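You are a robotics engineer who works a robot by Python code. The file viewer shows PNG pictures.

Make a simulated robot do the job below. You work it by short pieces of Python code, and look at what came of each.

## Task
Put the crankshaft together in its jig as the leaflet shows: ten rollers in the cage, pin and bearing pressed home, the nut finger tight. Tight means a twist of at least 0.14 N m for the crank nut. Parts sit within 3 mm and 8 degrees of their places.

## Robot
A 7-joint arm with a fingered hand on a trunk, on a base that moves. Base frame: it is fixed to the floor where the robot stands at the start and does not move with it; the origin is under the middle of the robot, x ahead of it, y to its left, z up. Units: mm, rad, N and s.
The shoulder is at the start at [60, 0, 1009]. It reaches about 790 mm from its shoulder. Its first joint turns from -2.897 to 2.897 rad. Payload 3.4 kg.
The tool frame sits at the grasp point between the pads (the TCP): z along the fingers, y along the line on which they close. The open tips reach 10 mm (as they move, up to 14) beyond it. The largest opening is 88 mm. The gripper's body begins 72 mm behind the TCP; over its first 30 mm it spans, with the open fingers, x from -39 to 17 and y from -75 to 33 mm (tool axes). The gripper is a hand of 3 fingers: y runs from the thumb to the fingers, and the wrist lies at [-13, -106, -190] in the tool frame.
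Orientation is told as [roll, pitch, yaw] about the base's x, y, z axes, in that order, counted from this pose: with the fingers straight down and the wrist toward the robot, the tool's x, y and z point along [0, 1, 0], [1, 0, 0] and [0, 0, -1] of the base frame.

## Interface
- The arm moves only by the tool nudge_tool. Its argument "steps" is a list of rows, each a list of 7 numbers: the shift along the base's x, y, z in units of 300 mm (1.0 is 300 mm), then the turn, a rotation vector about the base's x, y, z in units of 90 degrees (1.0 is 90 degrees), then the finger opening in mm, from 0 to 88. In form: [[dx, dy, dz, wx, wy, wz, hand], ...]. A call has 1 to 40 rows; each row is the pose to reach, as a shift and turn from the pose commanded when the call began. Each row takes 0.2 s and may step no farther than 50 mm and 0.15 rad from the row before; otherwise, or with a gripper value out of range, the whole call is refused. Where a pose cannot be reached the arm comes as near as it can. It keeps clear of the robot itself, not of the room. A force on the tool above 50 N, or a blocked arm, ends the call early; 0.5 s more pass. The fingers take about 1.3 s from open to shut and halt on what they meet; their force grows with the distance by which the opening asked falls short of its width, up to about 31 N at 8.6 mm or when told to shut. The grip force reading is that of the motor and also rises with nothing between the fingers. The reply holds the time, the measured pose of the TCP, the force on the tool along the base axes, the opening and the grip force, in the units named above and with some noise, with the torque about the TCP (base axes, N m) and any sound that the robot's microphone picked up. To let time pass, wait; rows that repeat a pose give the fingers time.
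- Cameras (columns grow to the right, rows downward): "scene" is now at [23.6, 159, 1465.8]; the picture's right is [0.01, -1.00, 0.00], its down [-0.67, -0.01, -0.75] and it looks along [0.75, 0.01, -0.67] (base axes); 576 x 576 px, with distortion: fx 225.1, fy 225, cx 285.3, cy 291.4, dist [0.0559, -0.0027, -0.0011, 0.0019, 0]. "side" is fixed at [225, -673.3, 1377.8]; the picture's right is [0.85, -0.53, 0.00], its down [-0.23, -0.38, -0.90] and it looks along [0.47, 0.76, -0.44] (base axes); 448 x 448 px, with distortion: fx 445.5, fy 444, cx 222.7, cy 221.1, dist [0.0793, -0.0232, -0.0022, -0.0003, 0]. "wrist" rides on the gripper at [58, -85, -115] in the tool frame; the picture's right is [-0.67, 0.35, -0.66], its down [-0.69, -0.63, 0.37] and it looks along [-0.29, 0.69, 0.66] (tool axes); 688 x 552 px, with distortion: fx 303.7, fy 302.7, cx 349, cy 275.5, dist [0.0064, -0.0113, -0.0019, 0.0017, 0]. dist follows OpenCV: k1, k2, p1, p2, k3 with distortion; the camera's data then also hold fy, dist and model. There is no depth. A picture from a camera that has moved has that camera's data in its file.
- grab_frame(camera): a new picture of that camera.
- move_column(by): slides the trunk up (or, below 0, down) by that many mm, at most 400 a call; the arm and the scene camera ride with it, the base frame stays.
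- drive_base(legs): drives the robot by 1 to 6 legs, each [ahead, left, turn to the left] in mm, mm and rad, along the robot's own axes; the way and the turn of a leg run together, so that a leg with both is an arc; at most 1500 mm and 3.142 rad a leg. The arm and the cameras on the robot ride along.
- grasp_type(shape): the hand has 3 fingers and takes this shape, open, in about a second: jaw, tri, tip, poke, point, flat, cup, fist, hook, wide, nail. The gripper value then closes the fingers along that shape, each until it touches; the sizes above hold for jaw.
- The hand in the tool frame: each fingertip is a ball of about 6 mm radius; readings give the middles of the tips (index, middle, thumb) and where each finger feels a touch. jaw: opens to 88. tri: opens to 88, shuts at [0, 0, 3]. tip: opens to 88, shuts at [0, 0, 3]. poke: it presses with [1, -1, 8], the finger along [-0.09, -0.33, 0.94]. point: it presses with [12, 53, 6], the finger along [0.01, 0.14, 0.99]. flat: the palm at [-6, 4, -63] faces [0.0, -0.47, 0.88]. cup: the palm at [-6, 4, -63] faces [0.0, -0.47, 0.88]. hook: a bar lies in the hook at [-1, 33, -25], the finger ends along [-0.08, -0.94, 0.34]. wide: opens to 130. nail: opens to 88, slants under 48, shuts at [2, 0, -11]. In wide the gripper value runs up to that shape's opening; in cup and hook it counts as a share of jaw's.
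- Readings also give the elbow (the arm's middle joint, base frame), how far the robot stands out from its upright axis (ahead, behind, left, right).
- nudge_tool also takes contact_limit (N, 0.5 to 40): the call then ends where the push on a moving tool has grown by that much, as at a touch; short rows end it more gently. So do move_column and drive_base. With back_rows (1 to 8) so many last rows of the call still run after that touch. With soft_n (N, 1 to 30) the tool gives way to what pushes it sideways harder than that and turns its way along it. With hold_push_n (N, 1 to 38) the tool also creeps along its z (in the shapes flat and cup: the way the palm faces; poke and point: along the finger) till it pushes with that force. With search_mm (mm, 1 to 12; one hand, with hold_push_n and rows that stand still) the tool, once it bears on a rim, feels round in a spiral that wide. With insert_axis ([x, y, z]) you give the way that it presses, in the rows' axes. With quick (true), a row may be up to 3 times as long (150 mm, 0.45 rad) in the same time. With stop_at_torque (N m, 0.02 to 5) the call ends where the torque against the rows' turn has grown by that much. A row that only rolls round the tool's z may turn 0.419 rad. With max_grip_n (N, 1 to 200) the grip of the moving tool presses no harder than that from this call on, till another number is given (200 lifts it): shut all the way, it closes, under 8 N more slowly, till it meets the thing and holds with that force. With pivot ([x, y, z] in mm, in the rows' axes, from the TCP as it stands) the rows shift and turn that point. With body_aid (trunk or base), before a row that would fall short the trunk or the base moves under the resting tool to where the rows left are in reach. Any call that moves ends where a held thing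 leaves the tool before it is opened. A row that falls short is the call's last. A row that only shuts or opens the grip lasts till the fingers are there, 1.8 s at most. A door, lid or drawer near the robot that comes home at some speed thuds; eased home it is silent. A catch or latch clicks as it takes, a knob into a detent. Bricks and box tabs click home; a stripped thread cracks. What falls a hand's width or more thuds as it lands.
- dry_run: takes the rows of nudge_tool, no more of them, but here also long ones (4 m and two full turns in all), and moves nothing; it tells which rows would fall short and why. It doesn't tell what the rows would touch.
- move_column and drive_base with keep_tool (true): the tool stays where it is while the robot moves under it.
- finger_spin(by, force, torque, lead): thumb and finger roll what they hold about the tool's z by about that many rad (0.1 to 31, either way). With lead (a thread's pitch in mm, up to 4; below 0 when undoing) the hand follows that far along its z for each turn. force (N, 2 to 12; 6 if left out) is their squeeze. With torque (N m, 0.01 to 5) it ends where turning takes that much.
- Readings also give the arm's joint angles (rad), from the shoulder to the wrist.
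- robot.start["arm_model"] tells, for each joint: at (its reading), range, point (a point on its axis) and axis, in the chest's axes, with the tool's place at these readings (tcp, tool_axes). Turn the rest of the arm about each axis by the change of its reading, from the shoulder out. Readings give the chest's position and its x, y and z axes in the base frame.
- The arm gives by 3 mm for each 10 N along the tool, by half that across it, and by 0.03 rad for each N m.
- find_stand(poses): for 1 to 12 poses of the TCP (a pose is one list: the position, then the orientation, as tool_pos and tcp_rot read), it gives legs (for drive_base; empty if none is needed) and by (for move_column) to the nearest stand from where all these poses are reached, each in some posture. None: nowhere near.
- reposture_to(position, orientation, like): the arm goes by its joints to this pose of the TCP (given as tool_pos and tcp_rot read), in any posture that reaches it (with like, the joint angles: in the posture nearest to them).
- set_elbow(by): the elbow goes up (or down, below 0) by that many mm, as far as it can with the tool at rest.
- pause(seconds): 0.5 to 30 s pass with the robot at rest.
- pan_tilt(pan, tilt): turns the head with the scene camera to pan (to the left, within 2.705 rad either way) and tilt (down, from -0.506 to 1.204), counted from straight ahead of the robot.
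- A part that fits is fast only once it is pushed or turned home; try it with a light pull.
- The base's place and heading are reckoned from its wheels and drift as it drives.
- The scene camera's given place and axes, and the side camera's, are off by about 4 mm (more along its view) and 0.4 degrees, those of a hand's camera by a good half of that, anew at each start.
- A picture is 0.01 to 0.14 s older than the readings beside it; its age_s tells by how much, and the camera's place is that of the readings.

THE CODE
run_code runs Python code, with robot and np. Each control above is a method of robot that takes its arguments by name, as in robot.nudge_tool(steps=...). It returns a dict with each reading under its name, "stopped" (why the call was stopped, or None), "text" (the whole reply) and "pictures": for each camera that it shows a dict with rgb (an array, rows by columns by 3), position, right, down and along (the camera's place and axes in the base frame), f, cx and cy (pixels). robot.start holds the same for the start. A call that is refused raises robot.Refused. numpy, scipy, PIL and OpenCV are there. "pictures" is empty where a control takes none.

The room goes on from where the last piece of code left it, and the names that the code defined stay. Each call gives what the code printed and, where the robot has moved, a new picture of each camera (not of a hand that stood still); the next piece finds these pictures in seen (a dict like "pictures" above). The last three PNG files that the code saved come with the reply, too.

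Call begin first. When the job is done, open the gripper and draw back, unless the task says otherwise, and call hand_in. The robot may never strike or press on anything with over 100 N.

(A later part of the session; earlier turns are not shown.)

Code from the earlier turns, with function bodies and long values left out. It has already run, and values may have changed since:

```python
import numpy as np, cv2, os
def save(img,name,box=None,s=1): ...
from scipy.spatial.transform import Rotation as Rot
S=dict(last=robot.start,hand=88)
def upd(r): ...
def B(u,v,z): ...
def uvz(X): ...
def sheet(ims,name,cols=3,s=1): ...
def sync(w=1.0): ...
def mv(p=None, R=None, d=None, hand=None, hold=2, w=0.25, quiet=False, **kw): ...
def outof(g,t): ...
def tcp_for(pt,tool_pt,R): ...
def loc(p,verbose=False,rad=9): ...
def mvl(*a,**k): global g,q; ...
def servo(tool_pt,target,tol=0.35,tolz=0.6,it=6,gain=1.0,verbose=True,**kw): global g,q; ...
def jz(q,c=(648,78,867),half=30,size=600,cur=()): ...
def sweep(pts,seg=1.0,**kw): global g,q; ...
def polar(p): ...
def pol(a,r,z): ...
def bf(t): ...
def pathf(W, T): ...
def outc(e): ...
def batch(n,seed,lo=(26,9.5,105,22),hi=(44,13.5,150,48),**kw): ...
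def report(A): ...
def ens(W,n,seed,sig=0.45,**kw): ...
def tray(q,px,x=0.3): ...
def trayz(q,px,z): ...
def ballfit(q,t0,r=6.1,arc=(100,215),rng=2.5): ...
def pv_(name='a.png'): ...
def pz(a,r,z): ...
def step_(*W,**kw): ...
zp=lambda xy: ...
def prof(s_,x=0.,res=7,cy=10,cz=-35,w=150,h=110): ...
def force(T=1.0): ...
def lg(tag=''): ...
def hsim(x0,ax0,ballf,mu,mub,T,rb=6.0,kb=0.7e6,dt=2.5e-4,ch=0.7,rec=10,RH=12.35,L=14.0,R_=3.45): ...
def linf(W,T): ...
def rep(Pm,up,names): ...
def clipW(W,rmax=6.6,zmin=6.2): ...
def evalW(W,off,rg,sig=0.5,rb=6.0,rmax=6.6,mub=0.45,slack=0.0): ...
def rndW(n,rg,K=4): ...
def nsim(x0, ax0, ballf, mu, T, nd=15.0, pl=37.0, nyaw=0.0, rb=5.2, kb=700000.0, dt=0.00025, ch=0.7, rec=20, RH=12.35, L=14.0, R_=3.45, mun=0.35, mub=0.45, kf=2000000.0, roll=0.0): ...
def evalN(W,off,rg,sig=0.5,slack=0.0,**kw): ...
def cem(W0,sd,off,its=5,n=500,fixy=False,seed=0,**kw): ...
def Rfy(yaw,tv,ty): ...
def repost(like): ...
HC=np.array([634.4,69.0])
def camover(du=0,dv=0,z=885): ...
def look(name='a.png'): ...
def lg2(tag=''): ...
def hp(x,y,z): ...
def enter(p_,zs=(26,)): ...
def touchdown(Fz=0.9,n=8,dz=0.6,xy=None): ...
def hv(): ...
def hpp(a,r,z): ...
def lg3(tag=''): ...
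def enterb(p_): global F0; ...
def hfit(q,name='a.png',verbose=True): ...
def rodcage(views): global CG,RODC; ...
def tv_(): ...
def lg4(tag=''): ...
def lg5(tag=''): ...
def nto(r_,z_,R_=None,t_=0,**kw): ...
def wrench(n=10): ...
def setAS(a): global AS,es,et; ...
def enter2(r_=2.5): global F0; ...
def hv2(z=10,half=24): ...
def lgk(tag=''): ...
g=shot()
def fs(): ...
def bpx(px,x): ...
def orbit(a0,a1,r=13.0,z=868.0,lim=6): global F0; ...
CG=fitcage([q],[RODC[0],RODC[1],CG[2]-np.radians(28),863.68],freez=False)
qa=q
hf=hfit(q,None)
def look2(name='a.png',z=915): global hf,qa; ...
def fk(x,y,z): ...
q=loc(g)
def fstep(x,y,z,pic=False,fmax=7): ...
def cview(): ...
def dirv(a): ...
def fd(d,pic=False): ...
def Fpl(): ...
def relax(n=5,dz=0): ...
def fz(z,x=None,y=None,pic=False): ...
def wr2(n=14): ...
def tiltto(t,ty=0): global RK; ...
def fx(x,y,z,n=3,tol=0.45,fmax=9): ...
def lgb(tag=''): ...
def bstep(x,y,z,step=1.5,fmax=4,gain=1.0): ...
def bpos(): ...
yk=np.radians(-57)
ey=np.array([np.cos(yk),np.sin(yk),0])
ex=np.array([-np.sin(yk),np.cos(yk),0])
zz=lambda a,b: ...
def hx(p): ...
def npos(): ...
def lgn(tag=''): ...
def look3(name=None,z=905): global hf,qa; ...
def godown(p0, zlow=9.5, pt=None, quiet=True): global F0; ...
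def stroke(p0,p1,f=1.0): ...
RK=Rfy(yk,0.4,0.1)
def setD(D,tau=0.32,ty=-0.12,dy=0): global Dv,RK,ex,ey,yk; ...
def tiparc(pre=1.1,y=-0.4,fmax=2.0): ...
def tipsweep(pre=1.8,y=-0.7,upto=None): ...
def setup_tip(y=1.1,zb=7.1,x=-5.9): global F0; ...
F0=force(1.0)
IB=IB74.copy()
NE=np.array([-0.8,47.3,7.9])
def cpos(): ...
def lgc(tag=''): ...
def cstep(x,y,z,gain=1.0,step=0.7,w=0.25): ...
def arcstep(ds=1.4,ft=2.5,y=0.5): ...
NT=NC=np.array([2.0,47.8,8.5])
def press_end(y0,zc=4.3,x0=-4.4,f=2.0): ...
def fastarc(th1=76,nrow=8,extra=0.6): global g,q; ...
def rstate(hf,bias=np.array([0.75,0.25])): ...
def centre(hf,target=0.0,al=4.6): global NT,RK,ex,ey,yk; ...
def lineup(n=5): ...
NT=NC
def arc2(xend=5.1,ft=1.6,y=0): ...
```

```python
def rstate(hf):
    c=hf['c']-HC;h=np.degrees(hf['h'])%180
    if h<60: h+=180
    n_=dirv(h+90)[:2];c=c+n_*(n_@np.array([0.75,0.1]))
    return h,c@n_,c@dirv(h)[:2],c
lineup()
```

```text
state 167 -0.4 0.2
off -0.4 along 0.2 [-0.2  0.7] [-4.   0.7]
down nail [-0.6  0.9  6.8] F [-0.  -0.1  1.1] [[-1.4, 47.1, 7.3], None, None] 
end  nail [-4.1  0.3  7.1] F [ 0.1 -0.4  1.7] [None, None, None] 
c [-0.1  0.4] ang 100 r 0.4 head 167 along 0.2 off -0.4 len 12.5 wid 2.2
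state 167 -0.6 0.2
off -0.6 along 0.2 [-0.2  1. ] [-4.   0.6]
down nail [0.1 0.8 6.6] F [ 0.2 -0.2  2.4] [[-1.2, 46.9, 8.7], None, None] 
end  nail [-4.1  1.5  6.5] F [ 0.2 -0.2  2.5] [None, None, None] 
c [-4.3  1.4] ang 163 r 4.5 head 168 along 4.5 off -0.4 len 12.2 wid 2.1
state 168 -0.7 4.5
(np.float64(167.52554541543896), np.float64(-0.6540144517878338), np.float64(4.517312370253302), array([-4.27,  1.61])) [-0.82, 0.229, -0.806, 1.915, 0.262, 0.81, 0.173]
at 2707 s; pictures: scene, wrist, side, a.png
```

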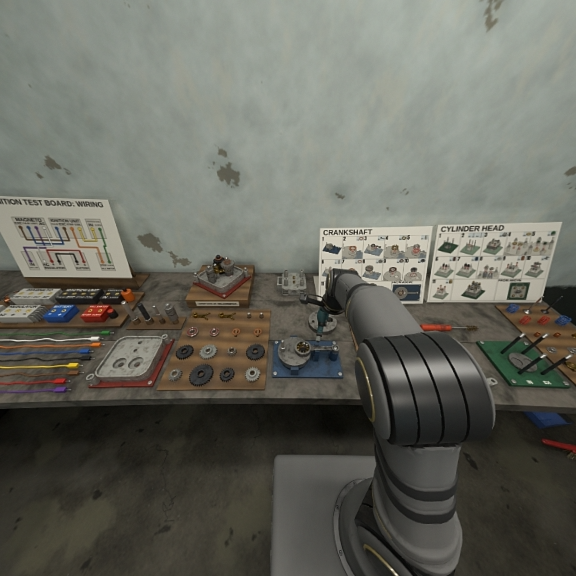

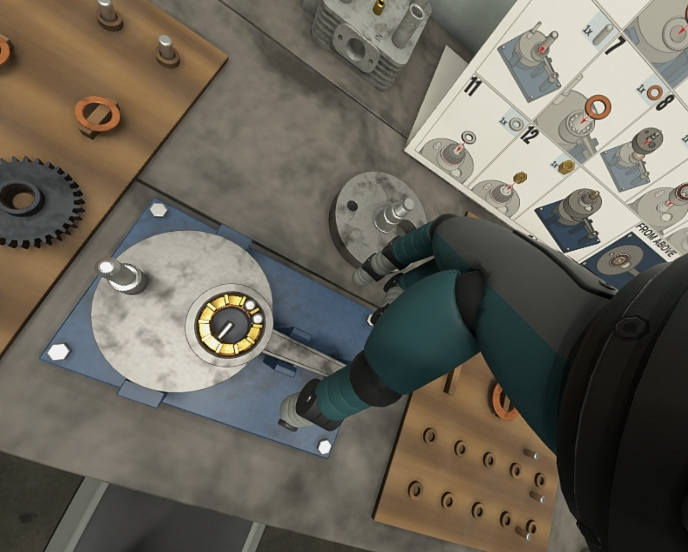

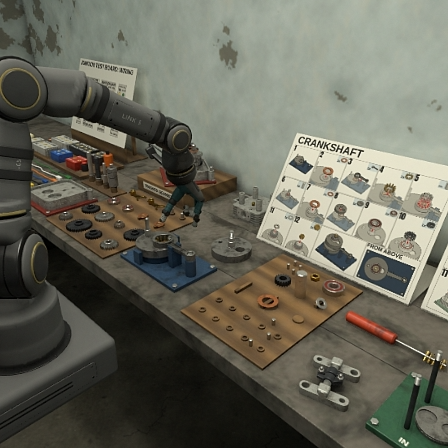

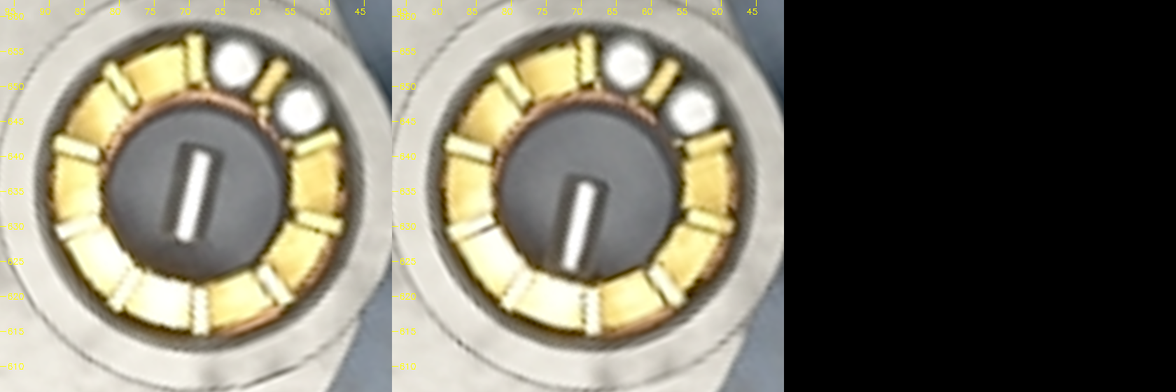

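```python
NT=NC;setD(165,tau=0.35,ty=-0.03,dy=-30)
mvl(d=(0,0,935-outof(q,IB)[2]));mvl(tcp_for(hp(0,0,105),IB,RK),RK);print(S['last']['joint angles'])
if press_end(0.3,x0=-3.8):
    fastarc(th1=68,nrow=7,extra=0.5)
    print(S['last']['text'][-300:] if 'sound' in S['last']['text'] else '')
save(jz(q,c=hp(0,0,26),half=50,size=700),'a.png')
```

```text
[-0.798, 0.024, -0.658, 1.979, 0.223, 0.899, -0.773]
 corner x -3.5 y 0.6 z 8.5 | Fx 0.2 Fy -0.0 Fz -0.1 [-0.7, 43.6, 3.1] None 
 corner x -3.9 y 0.8 z 6.8 | Fx 0.4 Fy -0.0 Fz 0.0 [-0.7, 43.6, 3.1] None 
 corner x -3.2 y 0.5 z 4.5 | Fx 0.2 Fy -0.1 Fz 0.4 [-0.7, 43.6, 3.1] None 
 corner x -3.2 y 0.5 z 4.5 | Fx 0.1 Fy 0.2 Fz 0.6 [-0.7, 43.6, 3.1] None 
 corner x -1.8 y 0.1 z 3.8 | Fx 0.1 Fy -0.1 Fz 1.2 [-0.7, 43.6, 3.1] None 
 corner x -1.4 y 0.0 z 4.1 | Fx -0.2 Fy -0.0 Fz 0.1 [-0.7, 43.6, 3.1] None 
 corner x -0.4 y 0.4 z 3.9 | Fx -1.1 Fy 0.1 Fz 0.1 [-0.7, 43.6, 3.1] [1.1, 48.2, 7.7] 
 corner x 0.1 y -0.6 z 4.0 | Fx -0.9 Fy 0.4 Fz 0.5 [1.0, 42.4, 4.3] [1.7, 48.0, 7.0] 
 corner x -0.0 y 0.5 z 4.7 | Fx -2.7 Fy 0.5 Fz 0.2 [1.0, 42.4, 4.3] [2.6, 49.0, 8.4] 
end corner x 6.8 y -0.3 z 13.3 | Fx -0.2 Fy -0.1 Fz 0.1 [1.0, 42.4, 4.3] None
at 2738 s; pictures: scene, wrist, side, a.png
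```

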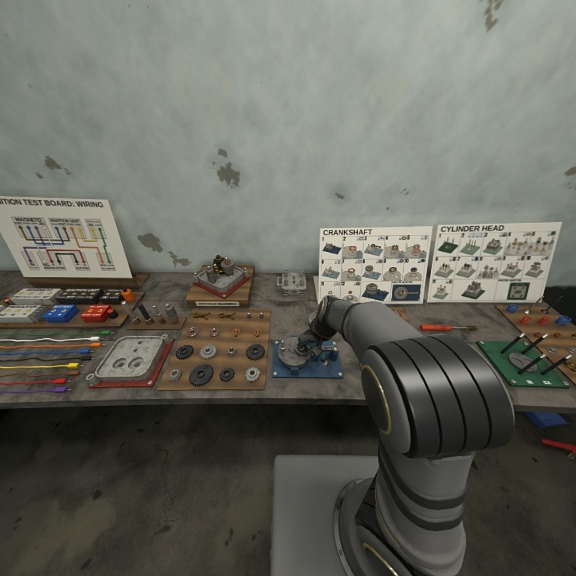

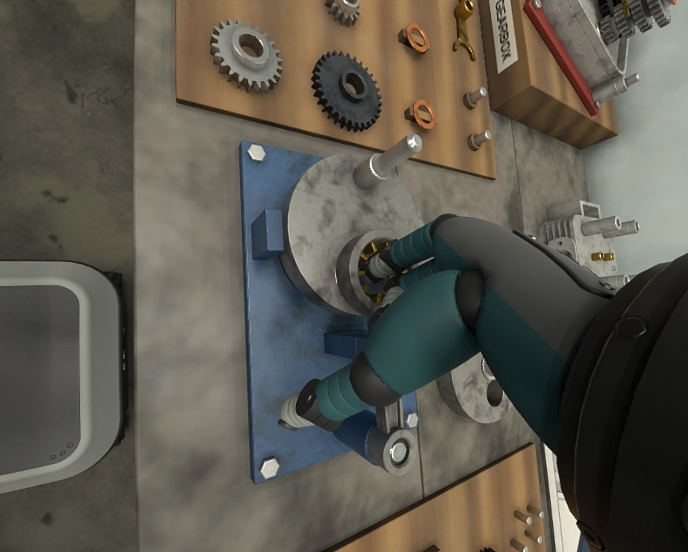

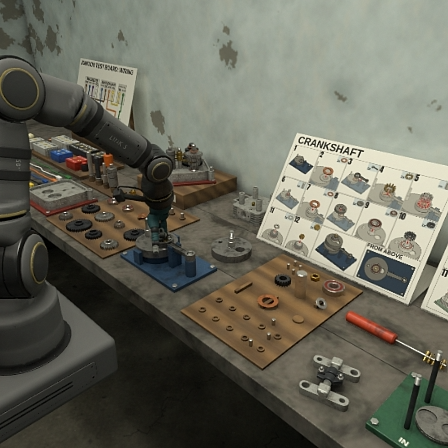

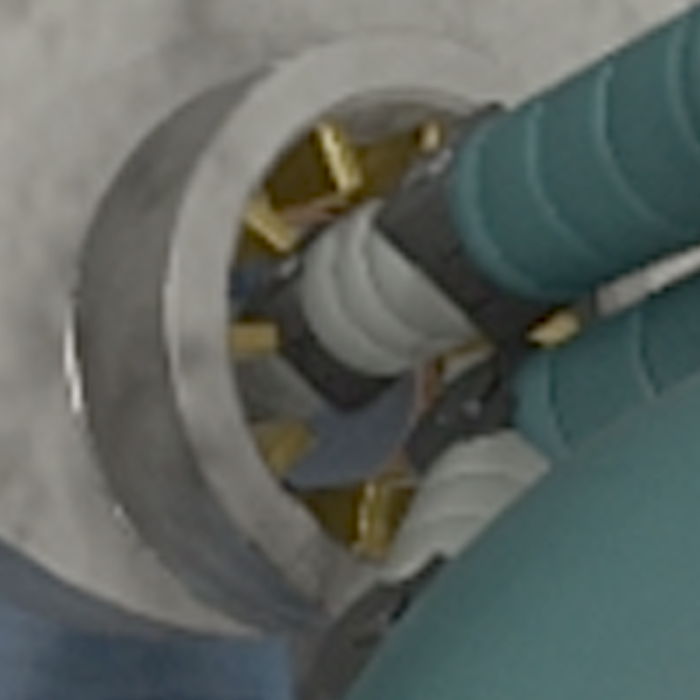

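```python
mvl(d=np.array([0,0,3.0])-0.8*ex,step=0.6,hold=3);mvl(d=fk(1,-1,32)-outof(q,IB),step=1.5)
im1=look3('a.png')
```

```text
c [-3.6  0.3] ang 175 r 3.7 head 182 along 3.6 off -0.5 len 12.3 wid 2.1
at 2745 s; pictures: scene, wrist, side, a.png
```

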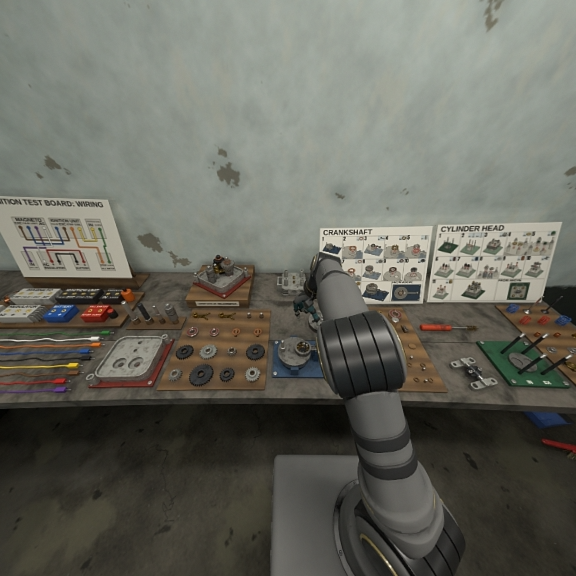

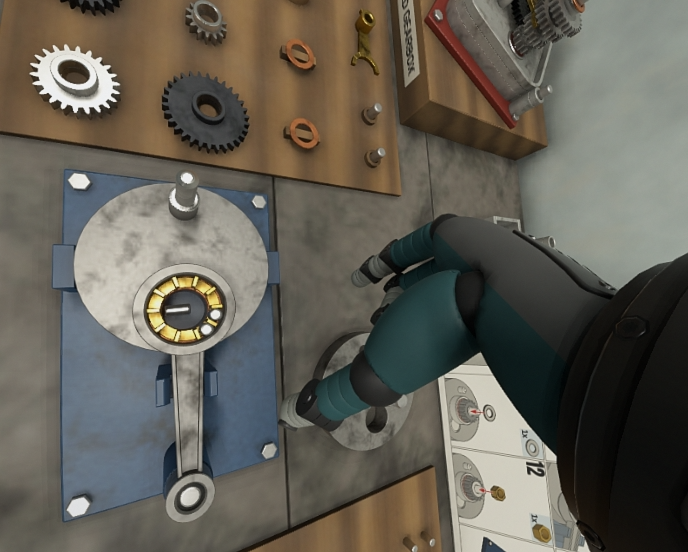

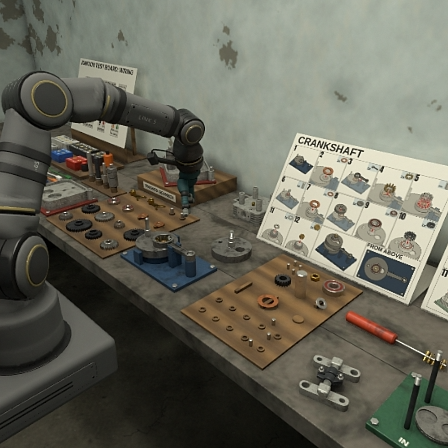

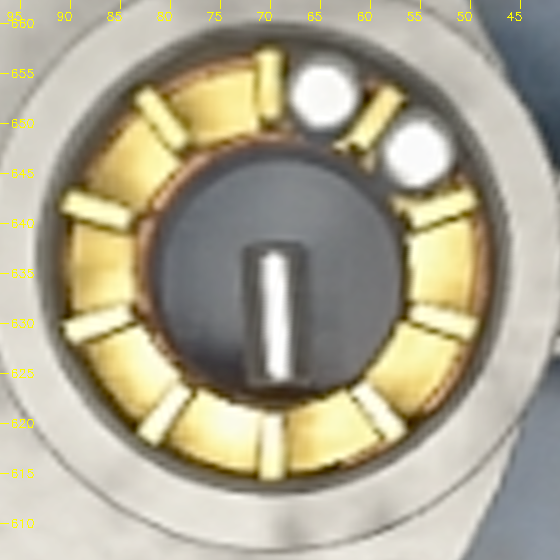

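```python
def press_ball(y=0.2,zb=7.5,x=-5.2):
    global F0
    mvl(tcp_for(fk(-5,-1,70),IB,RK),RK);mvl(d=fk(-5,-1,44)-outof(q,IB),step=8);servo(IB,fk(-5,-1,42),tol=0.6,tolz=2,it=3,verbose=False);F0=force(2)
    for p_ in [(-5,-0.8,26),(-5.6,y,16),(-5.9,y,13)]:
        if not bstep(*p_,step=2,fmax=4): return False
    servo(IB,fk(-5.9,y,13),tol=0.45,tolz=1,it=3,gain=0.8,verbose=False)
    bstep(-5.8,y,9.5,step=1)
    for i in range(4):
        bstep(x,y,zb,gain=0.85,step=1);b_=bpos()
        if np.linalg.norm(fs()-F0)>3 or (abs(b_[0]-x)<0.45 and abs(b_[1]-y)<0.6 and abs(b_[2]-zb)<0.4): break
    return True
def fastball(th1=76,nrow=7,a=17.6,xw=12.75,yend=None):
    global g,q
    b0=bpos();rows=[];yend=b0[1] if yend is None else yend
    for k in range(1,nrow+1):
        th=np.radians(th1)*k/nrow;b=6.9-4.4*max(0,th-0.12)
        X=(6.9-b)*np.sin(th)+a*np.cos(th)+0.35*np.exp(-th/0.3);Z=a*np.sin(th)+b*np.cos(th)+0.4
        v=(xw-X-b0[0])*ex+(yend-b0[1])*k/nrow*ey+np.array([0,0,Z-b0[2]]);rows.append([float(x) for x in list(B(*v)/300)+[0,0,0,S['hand']]])
    rows+=[rows[-1]]*6
    upd(robot.nudge_tool(steps=rows));S['cp']=S['cp']+B(*v);g=sync(0.0);q=loc(g);lgb('end')
setD(180,tau=0.29,ty=-0.12,dy=-15)
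mvl(d=(0,0,935-outof(q,IB)[2]));mvl(tcp_for(hp(0,0,105),IB,RK),RK);print(S['last']['joint angles'])
if press_ball(0.4): fastball(yend=0)
save(jz(q,c=hp(0,0,26),half=50,size=700),'a.png')
```

```text
[-0.679, 0.086, -0.627, 1.939, 0.438, 0.962, -1.531]
 ball x -4.4 y -0.8 z 25.0 | Fx -0.3 Fy -0.0 Fz 0.4 [ 1.  42.4  4.3] [None, None] 
 ball x -6.0 y 0.3 z 16.2 | Fx -0.3 Fy -0.2 Fz 0.3 [ 1.  42.4  4.3] [None, None] 
 ball x -5.3 y 0.9 z 12.6 | Fx -0.0 Fy 0.2 Fz 0.3 [ 1.  42.4  4.3] [None, None] 
 ball x -6.3 y 0.3 z 10.0 | Fx 1.2 Fy -1.1 Fz 2.0 [ 1.  42.4  4.3] [[-3.1, 48.7, 1.0], None] 
 ball x -5.4 y 0.4 z 9.3 | Fx 1.4 Fy -1.8 Fz 2.8 [-0.1 43.5  3.7] [[-2.9, 48.8, -0.2], None] 
end ball x 2.7 y -0.5 z 16.8 | Fx -0.5 Fy -0.2 Fz 0.5 [ 0.1 43.6  2.9] [None, None]
at 2769 s; pictures: scene, wrist, side, a.png
```

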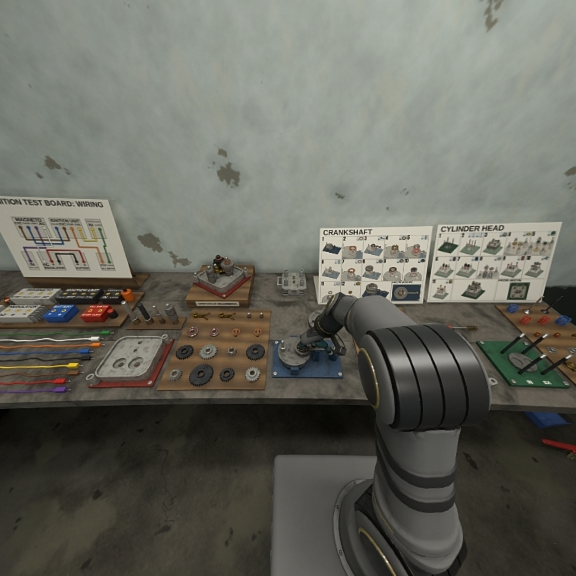

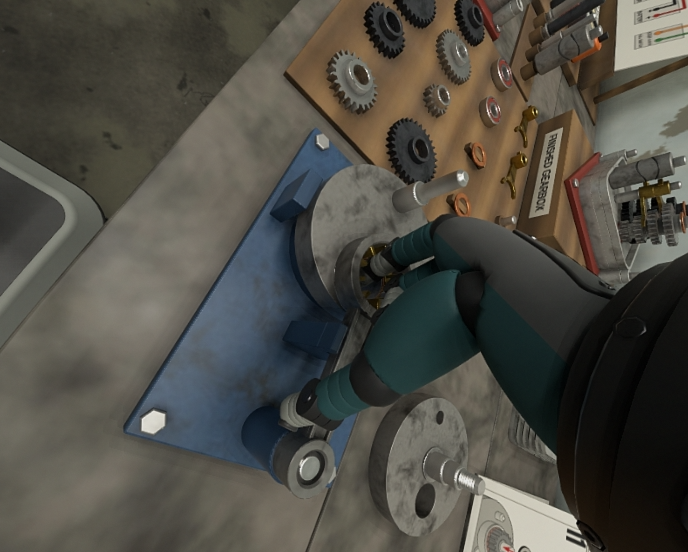

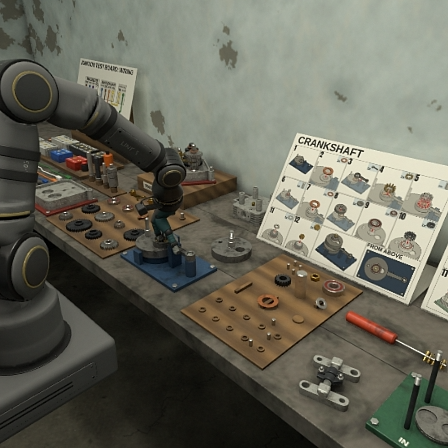

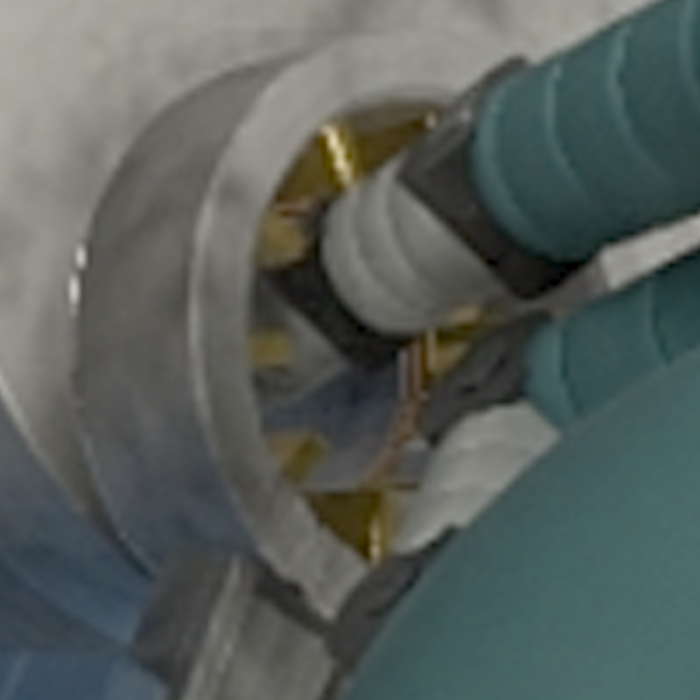

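```python
mvl(d=np.array([0,0,4.0]),step=0.6,hold=3);mvl(d=fk(0,-1,32)-outof(q,IB),step=1.5)
im1=look3('a.png')
```

```text
c [-5.1 -0.4] ang 184 r 5.1 head 179 along 5.1 off 0.4 len 12.0 wid 2.1
at 2778 s; pictures: scene, wrist, side, a.png
```

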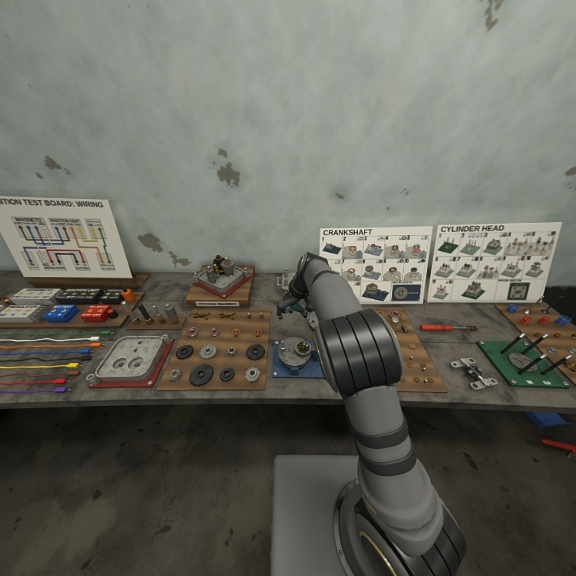

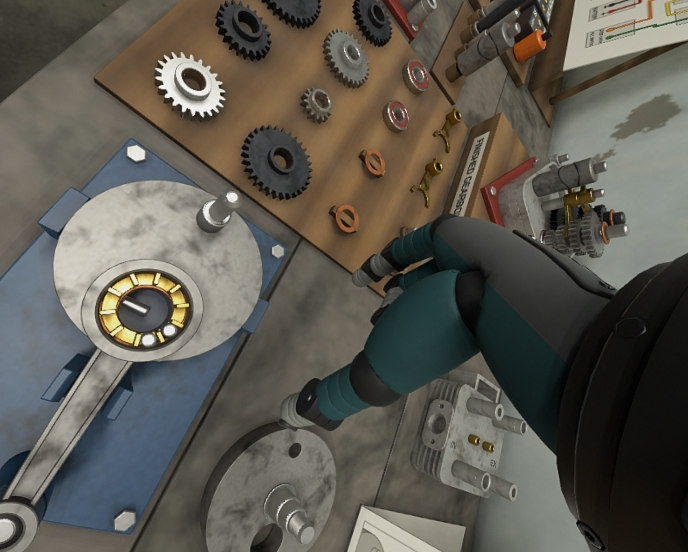

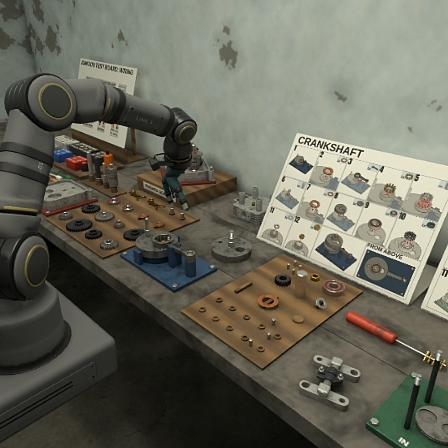

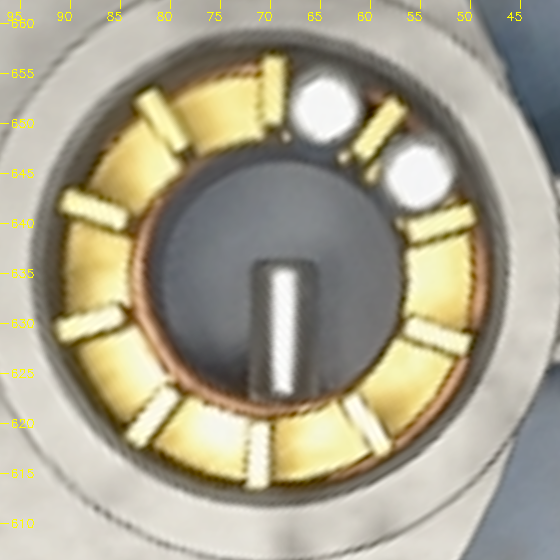

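```python
CG[2]=np.radians(2);rodcage([qa])
def orbit(a0,a1,r=13.0,z=868.0,pt=None):
    global F0
    pt=IB if pt is None else pt
    mvl(d=pol(a0,r,z+18)-outof(q,pt));mvl(d=pol(a0,r,z+4)-outof(q,pt),step=5);servo(pt,pol(a0,r,z+4),tol=0.6,tolz=1.5,verbose=False)
    F0=force(1.0)
    mvl(d=pol(a0,r,z)-outof(q,pt),step=1.5,hold=4);print('ball',polar(outof(q,pt)).round(1),'F',(fs()-F0).round(1))
    if (fs()-F0)[2]<3.5:
        sweep([pol(a,r,z) for a in np.linspace(a0,a1,7)[1:]],seg=1.0);print('ball',polar(outof(q,pt)).round(1),'F',(fs()-F0).round(1))
    mvl(d=(0,0,8),step=2)
orbit(np.degrees(CG[2])+234,np.degrees(CG[2])+234+52,z=867.8)
im1=look3('a.png');CG[2]+=np.radians(40);rodcage([qa])
```

```text
rod [634.18  69.22 867.4 ] cage [632.54  69.1 ] 2.8
ball [-120.4   13.7  868.2] F [-0.1  0.3  1.2]
  t 2789.3 gap 73.3 grip 0.1 tips [ 0.1 43.6  2.9] [  0.2 -44.1   1.2] touch None F [-0.25, 1.1, 1.29] 
  ball at [637.81  57.26 867.65]
ball [-73.1  12.5 867.6] F [0.1 1.3 1.4]
c [-5.  -0.4] ang 184 r 5.0 head 179 along 5.0 off 0.4 len 12.1 wid 2.1
rod [635.55  68.46 867.4 ] cage [635.47  68.73] 45.9
at 2795 s; pictures: scene, wrist, side, a.png
```

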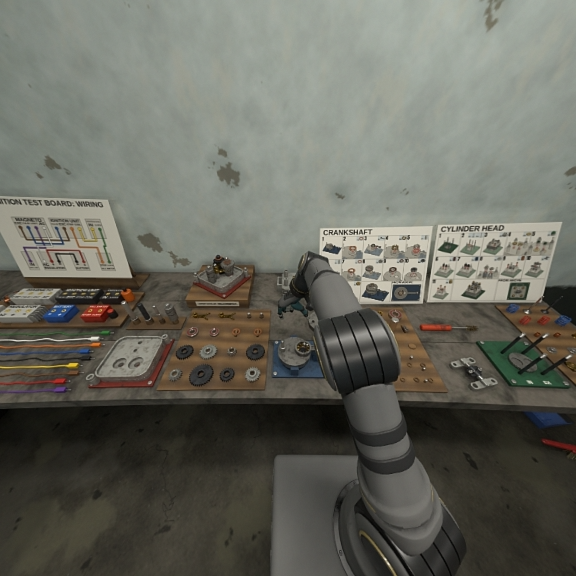

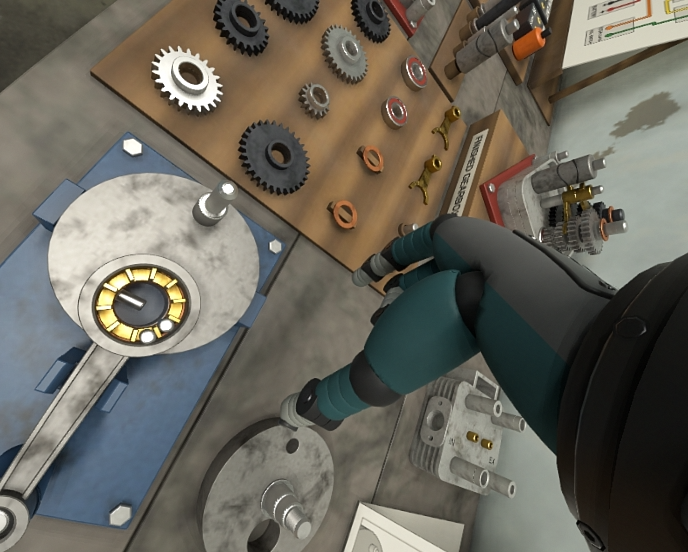

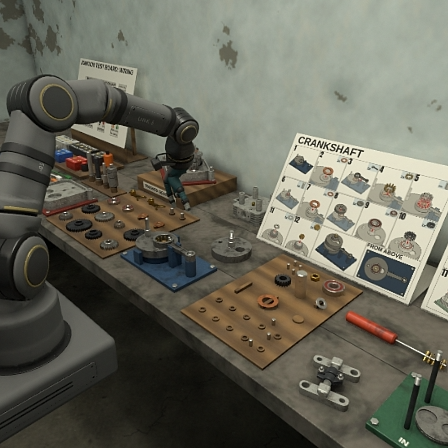

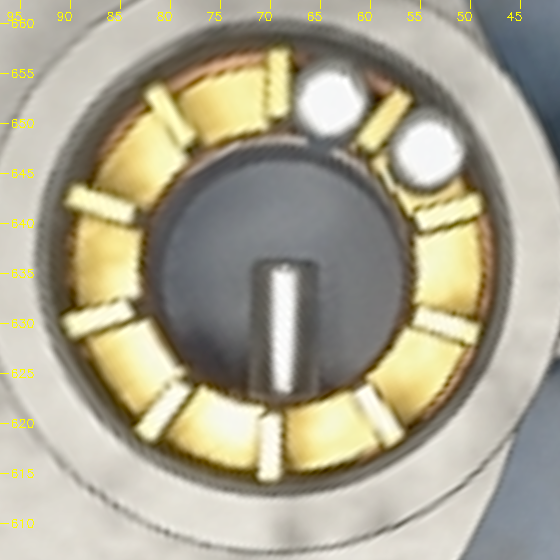

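```python
import inspect
import time
print(S['last']['fingertips'],S['last']['joint angles'])
mvl(d=(0,0,70))
ims=[]
for sh,hd in [('point',None),('poke',None),('tip',74)]:
    r=upd(robot.grasp_type(shape=sh));print(sh,r['fingertips'],r['finger_gap'])
    S['hand']=88
    if hd: mv(hand=hd,hold=4,quiet=True);print(S['last']['fingertips'])
    a=robot.grab_frame(camera='wrist')['pictures']['wrist']['rgb'];b=robot.grab_frame(camera='side')['pictures']['side']['rgb']
    ims.append((a,b))
from PIL import Image
W=Image.new('RGB',(688*3,552))
for i,(a,b) in enumerate(ims): W.paste(Image.fromarray(a),(688*i,0))
W.save('a.png')
W=Image.new('RGB',(600*3,600))
for i,(a,b) in enumerate(ims): W.paste(Image.fromarray(b).crop((120,130,320,330)).resize((600,600),Image.BICUBIC),(600*i,0))
W.save('b.png')
```

```text
[[0.1, 43.6, 2.9], [-7.2, -2.5, -40.2], [0.2, -44.1, 1.2]] [-0.628, 0.515, -0.562, 1.525, 0.656, 1.018, -1.517]
point [[12.2, 55.7, -0.8], [-8.3, -5.8, -44.5], [15.5, 30.0, -23.9]] 0.2
poke [[1.1, 5.2, 4.2], [-7.3, -2.5, -36.5], [9.7, 1.9, -32.5]] 0.2
tip [[-0.1, 46.1, 3.3], [-8.7, -2.9, -39.7], [-0.4, -47.0, 1.5]] 77.3
[[0.5, 43.1, 3.6], [-8.7, -2.9, -39.7], [0.1, -43.6, 1.6]]
at 2801 s; pictures: scene, wrist, side, b.png
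```

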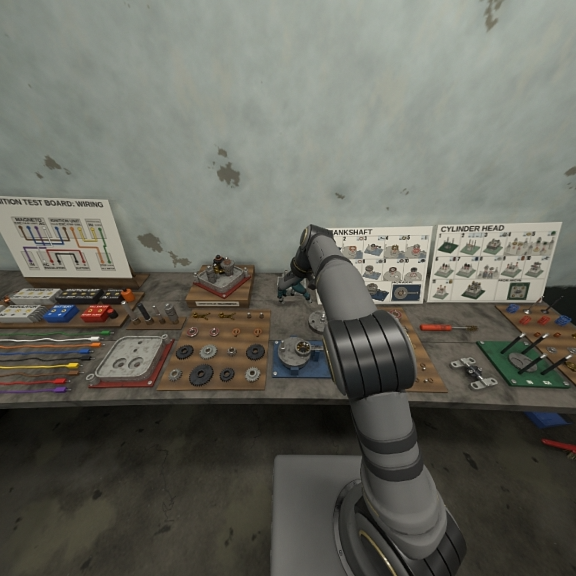

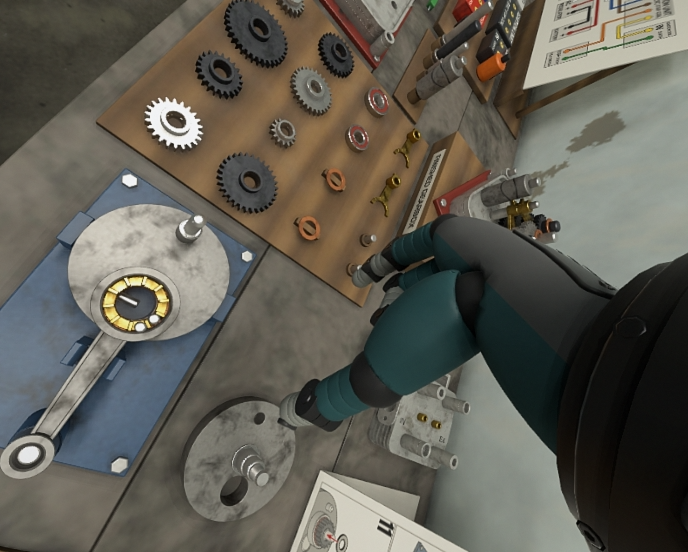

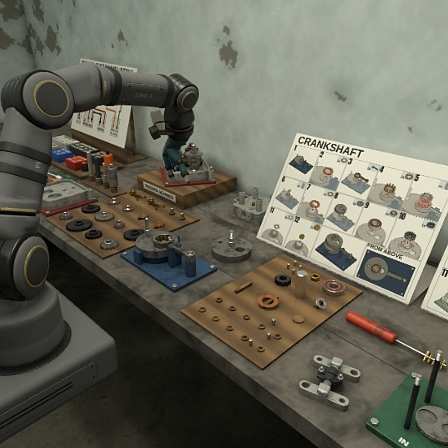

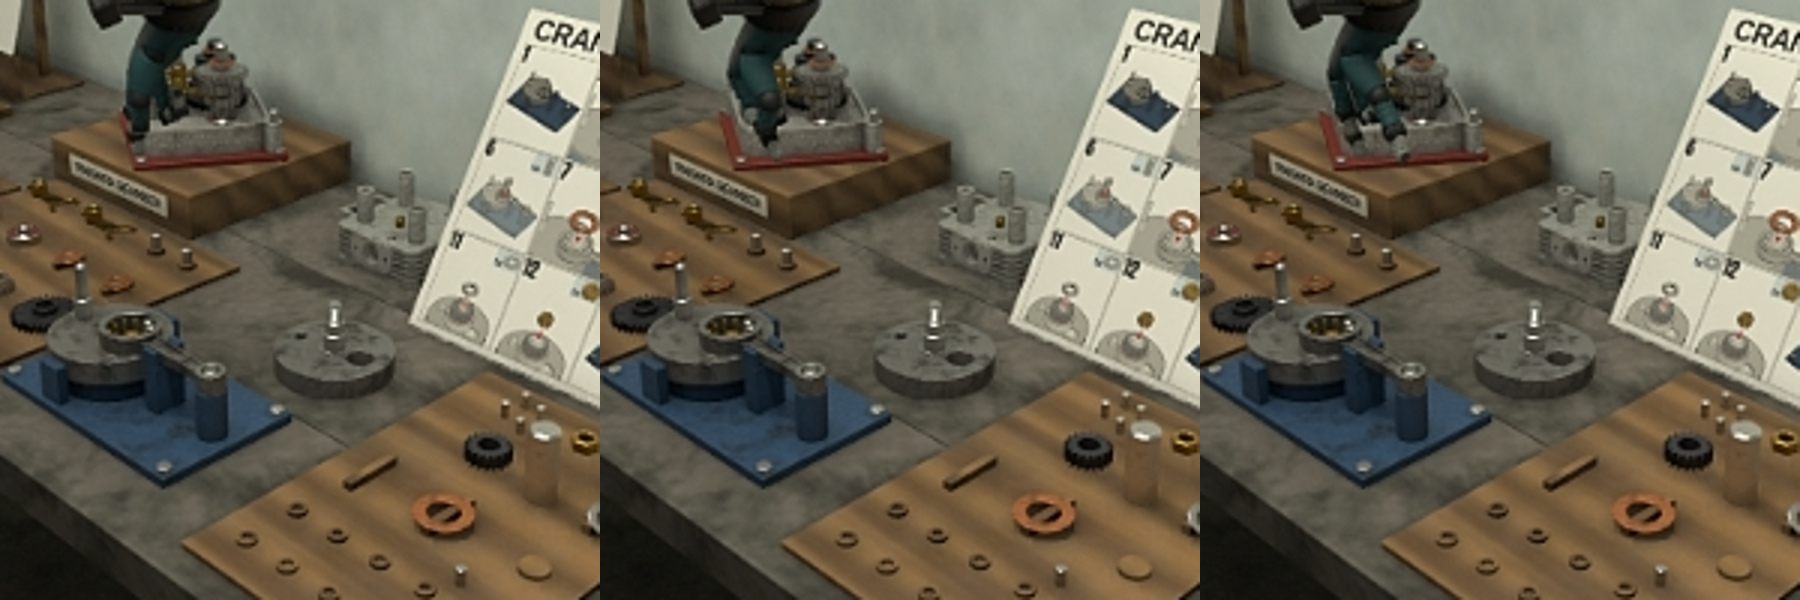

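View a.png

```text
The path a.png is not an absolute path, it should start with `/`. Maybe you meant /a.png?
```

```python
import os;print(os.getcwd())
W=Image.new('RGB',(600*3,600))
for i,(a,b) in enumerate(ims): W.paste(Image.fromarray((255*(a/255.)**0.7).astype('uint8')).crop((250,180,550,480)).resize((600,600),Image.BICUBIC),(600*i,0))
W.save('c.png')
```

```text
/workdir/runs/start0
at 2801 s; pictures: c.png
```

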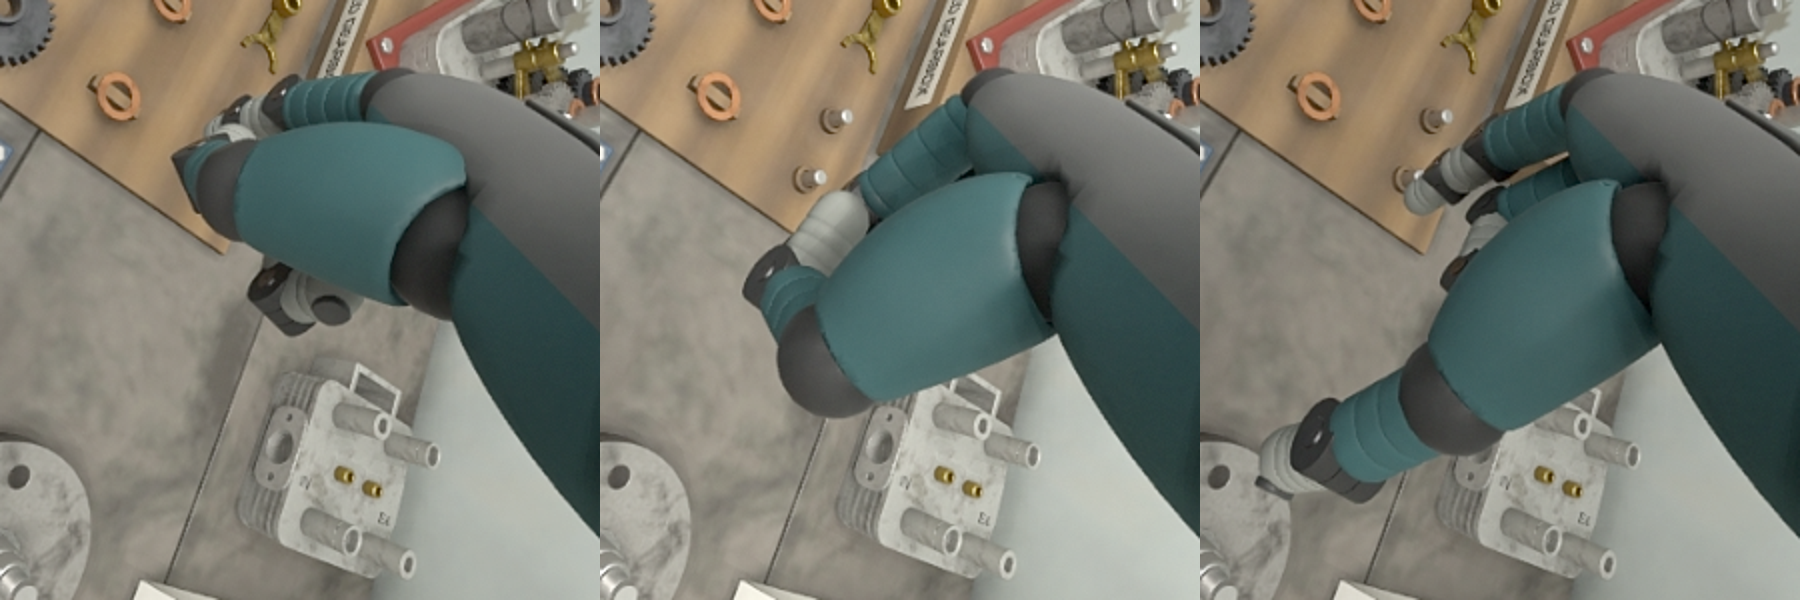

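```python
print(S['last']['text'])
sc=robot.grab_frame(camera='scene')['pictures']['scene'];sd=robot.grab_frame(camera='side')['pictures']['side']
print(sc['position'],sc['along'])
Image.fromarray(sc['rgb']).crop((396,220,576,410)).resize((1080,1140),Image.BICUBIC).save('a.png')
Image.fromarray(sd['rgb']).crop((288,288,448,448)).resize((960,960),Image.BICUBIC).save('b.png')
Image.fromarray(sc['rgb']).crop((0,240,280,400)).resize((1400,800),Image.BICUBIC).save('c.png')
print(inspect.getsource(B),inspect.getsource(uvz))
```

```text
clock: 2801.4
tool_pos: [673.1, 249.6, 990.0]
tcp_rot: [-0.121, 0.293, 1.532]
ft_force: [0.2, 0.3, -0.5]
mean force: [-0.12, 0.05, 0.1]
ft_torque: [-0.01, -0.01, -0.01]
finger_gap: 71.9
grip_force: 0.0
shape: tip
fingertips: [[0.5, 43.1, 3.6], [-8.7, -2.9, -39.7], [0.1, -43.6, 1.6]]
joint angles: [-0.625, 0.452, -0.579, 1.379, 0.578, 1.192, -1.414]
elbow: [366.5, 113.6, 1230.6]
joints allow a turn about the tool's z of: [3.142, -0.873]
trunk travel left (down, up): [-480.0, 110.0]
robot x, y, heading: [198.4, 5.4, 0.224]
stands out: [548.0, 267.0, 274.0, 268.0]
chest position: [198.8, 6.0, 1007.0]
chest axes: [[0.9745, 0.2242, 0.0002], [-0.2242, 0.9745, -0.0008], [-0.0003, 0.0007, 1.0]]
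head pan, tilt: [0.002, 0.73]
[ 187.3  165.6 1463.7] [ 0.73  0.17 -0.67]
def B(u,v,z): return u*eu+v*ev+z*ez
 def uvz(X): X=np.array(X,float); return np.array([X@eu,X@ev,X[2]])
at 2801 s; pictures: a.png, b.png, c.png
```

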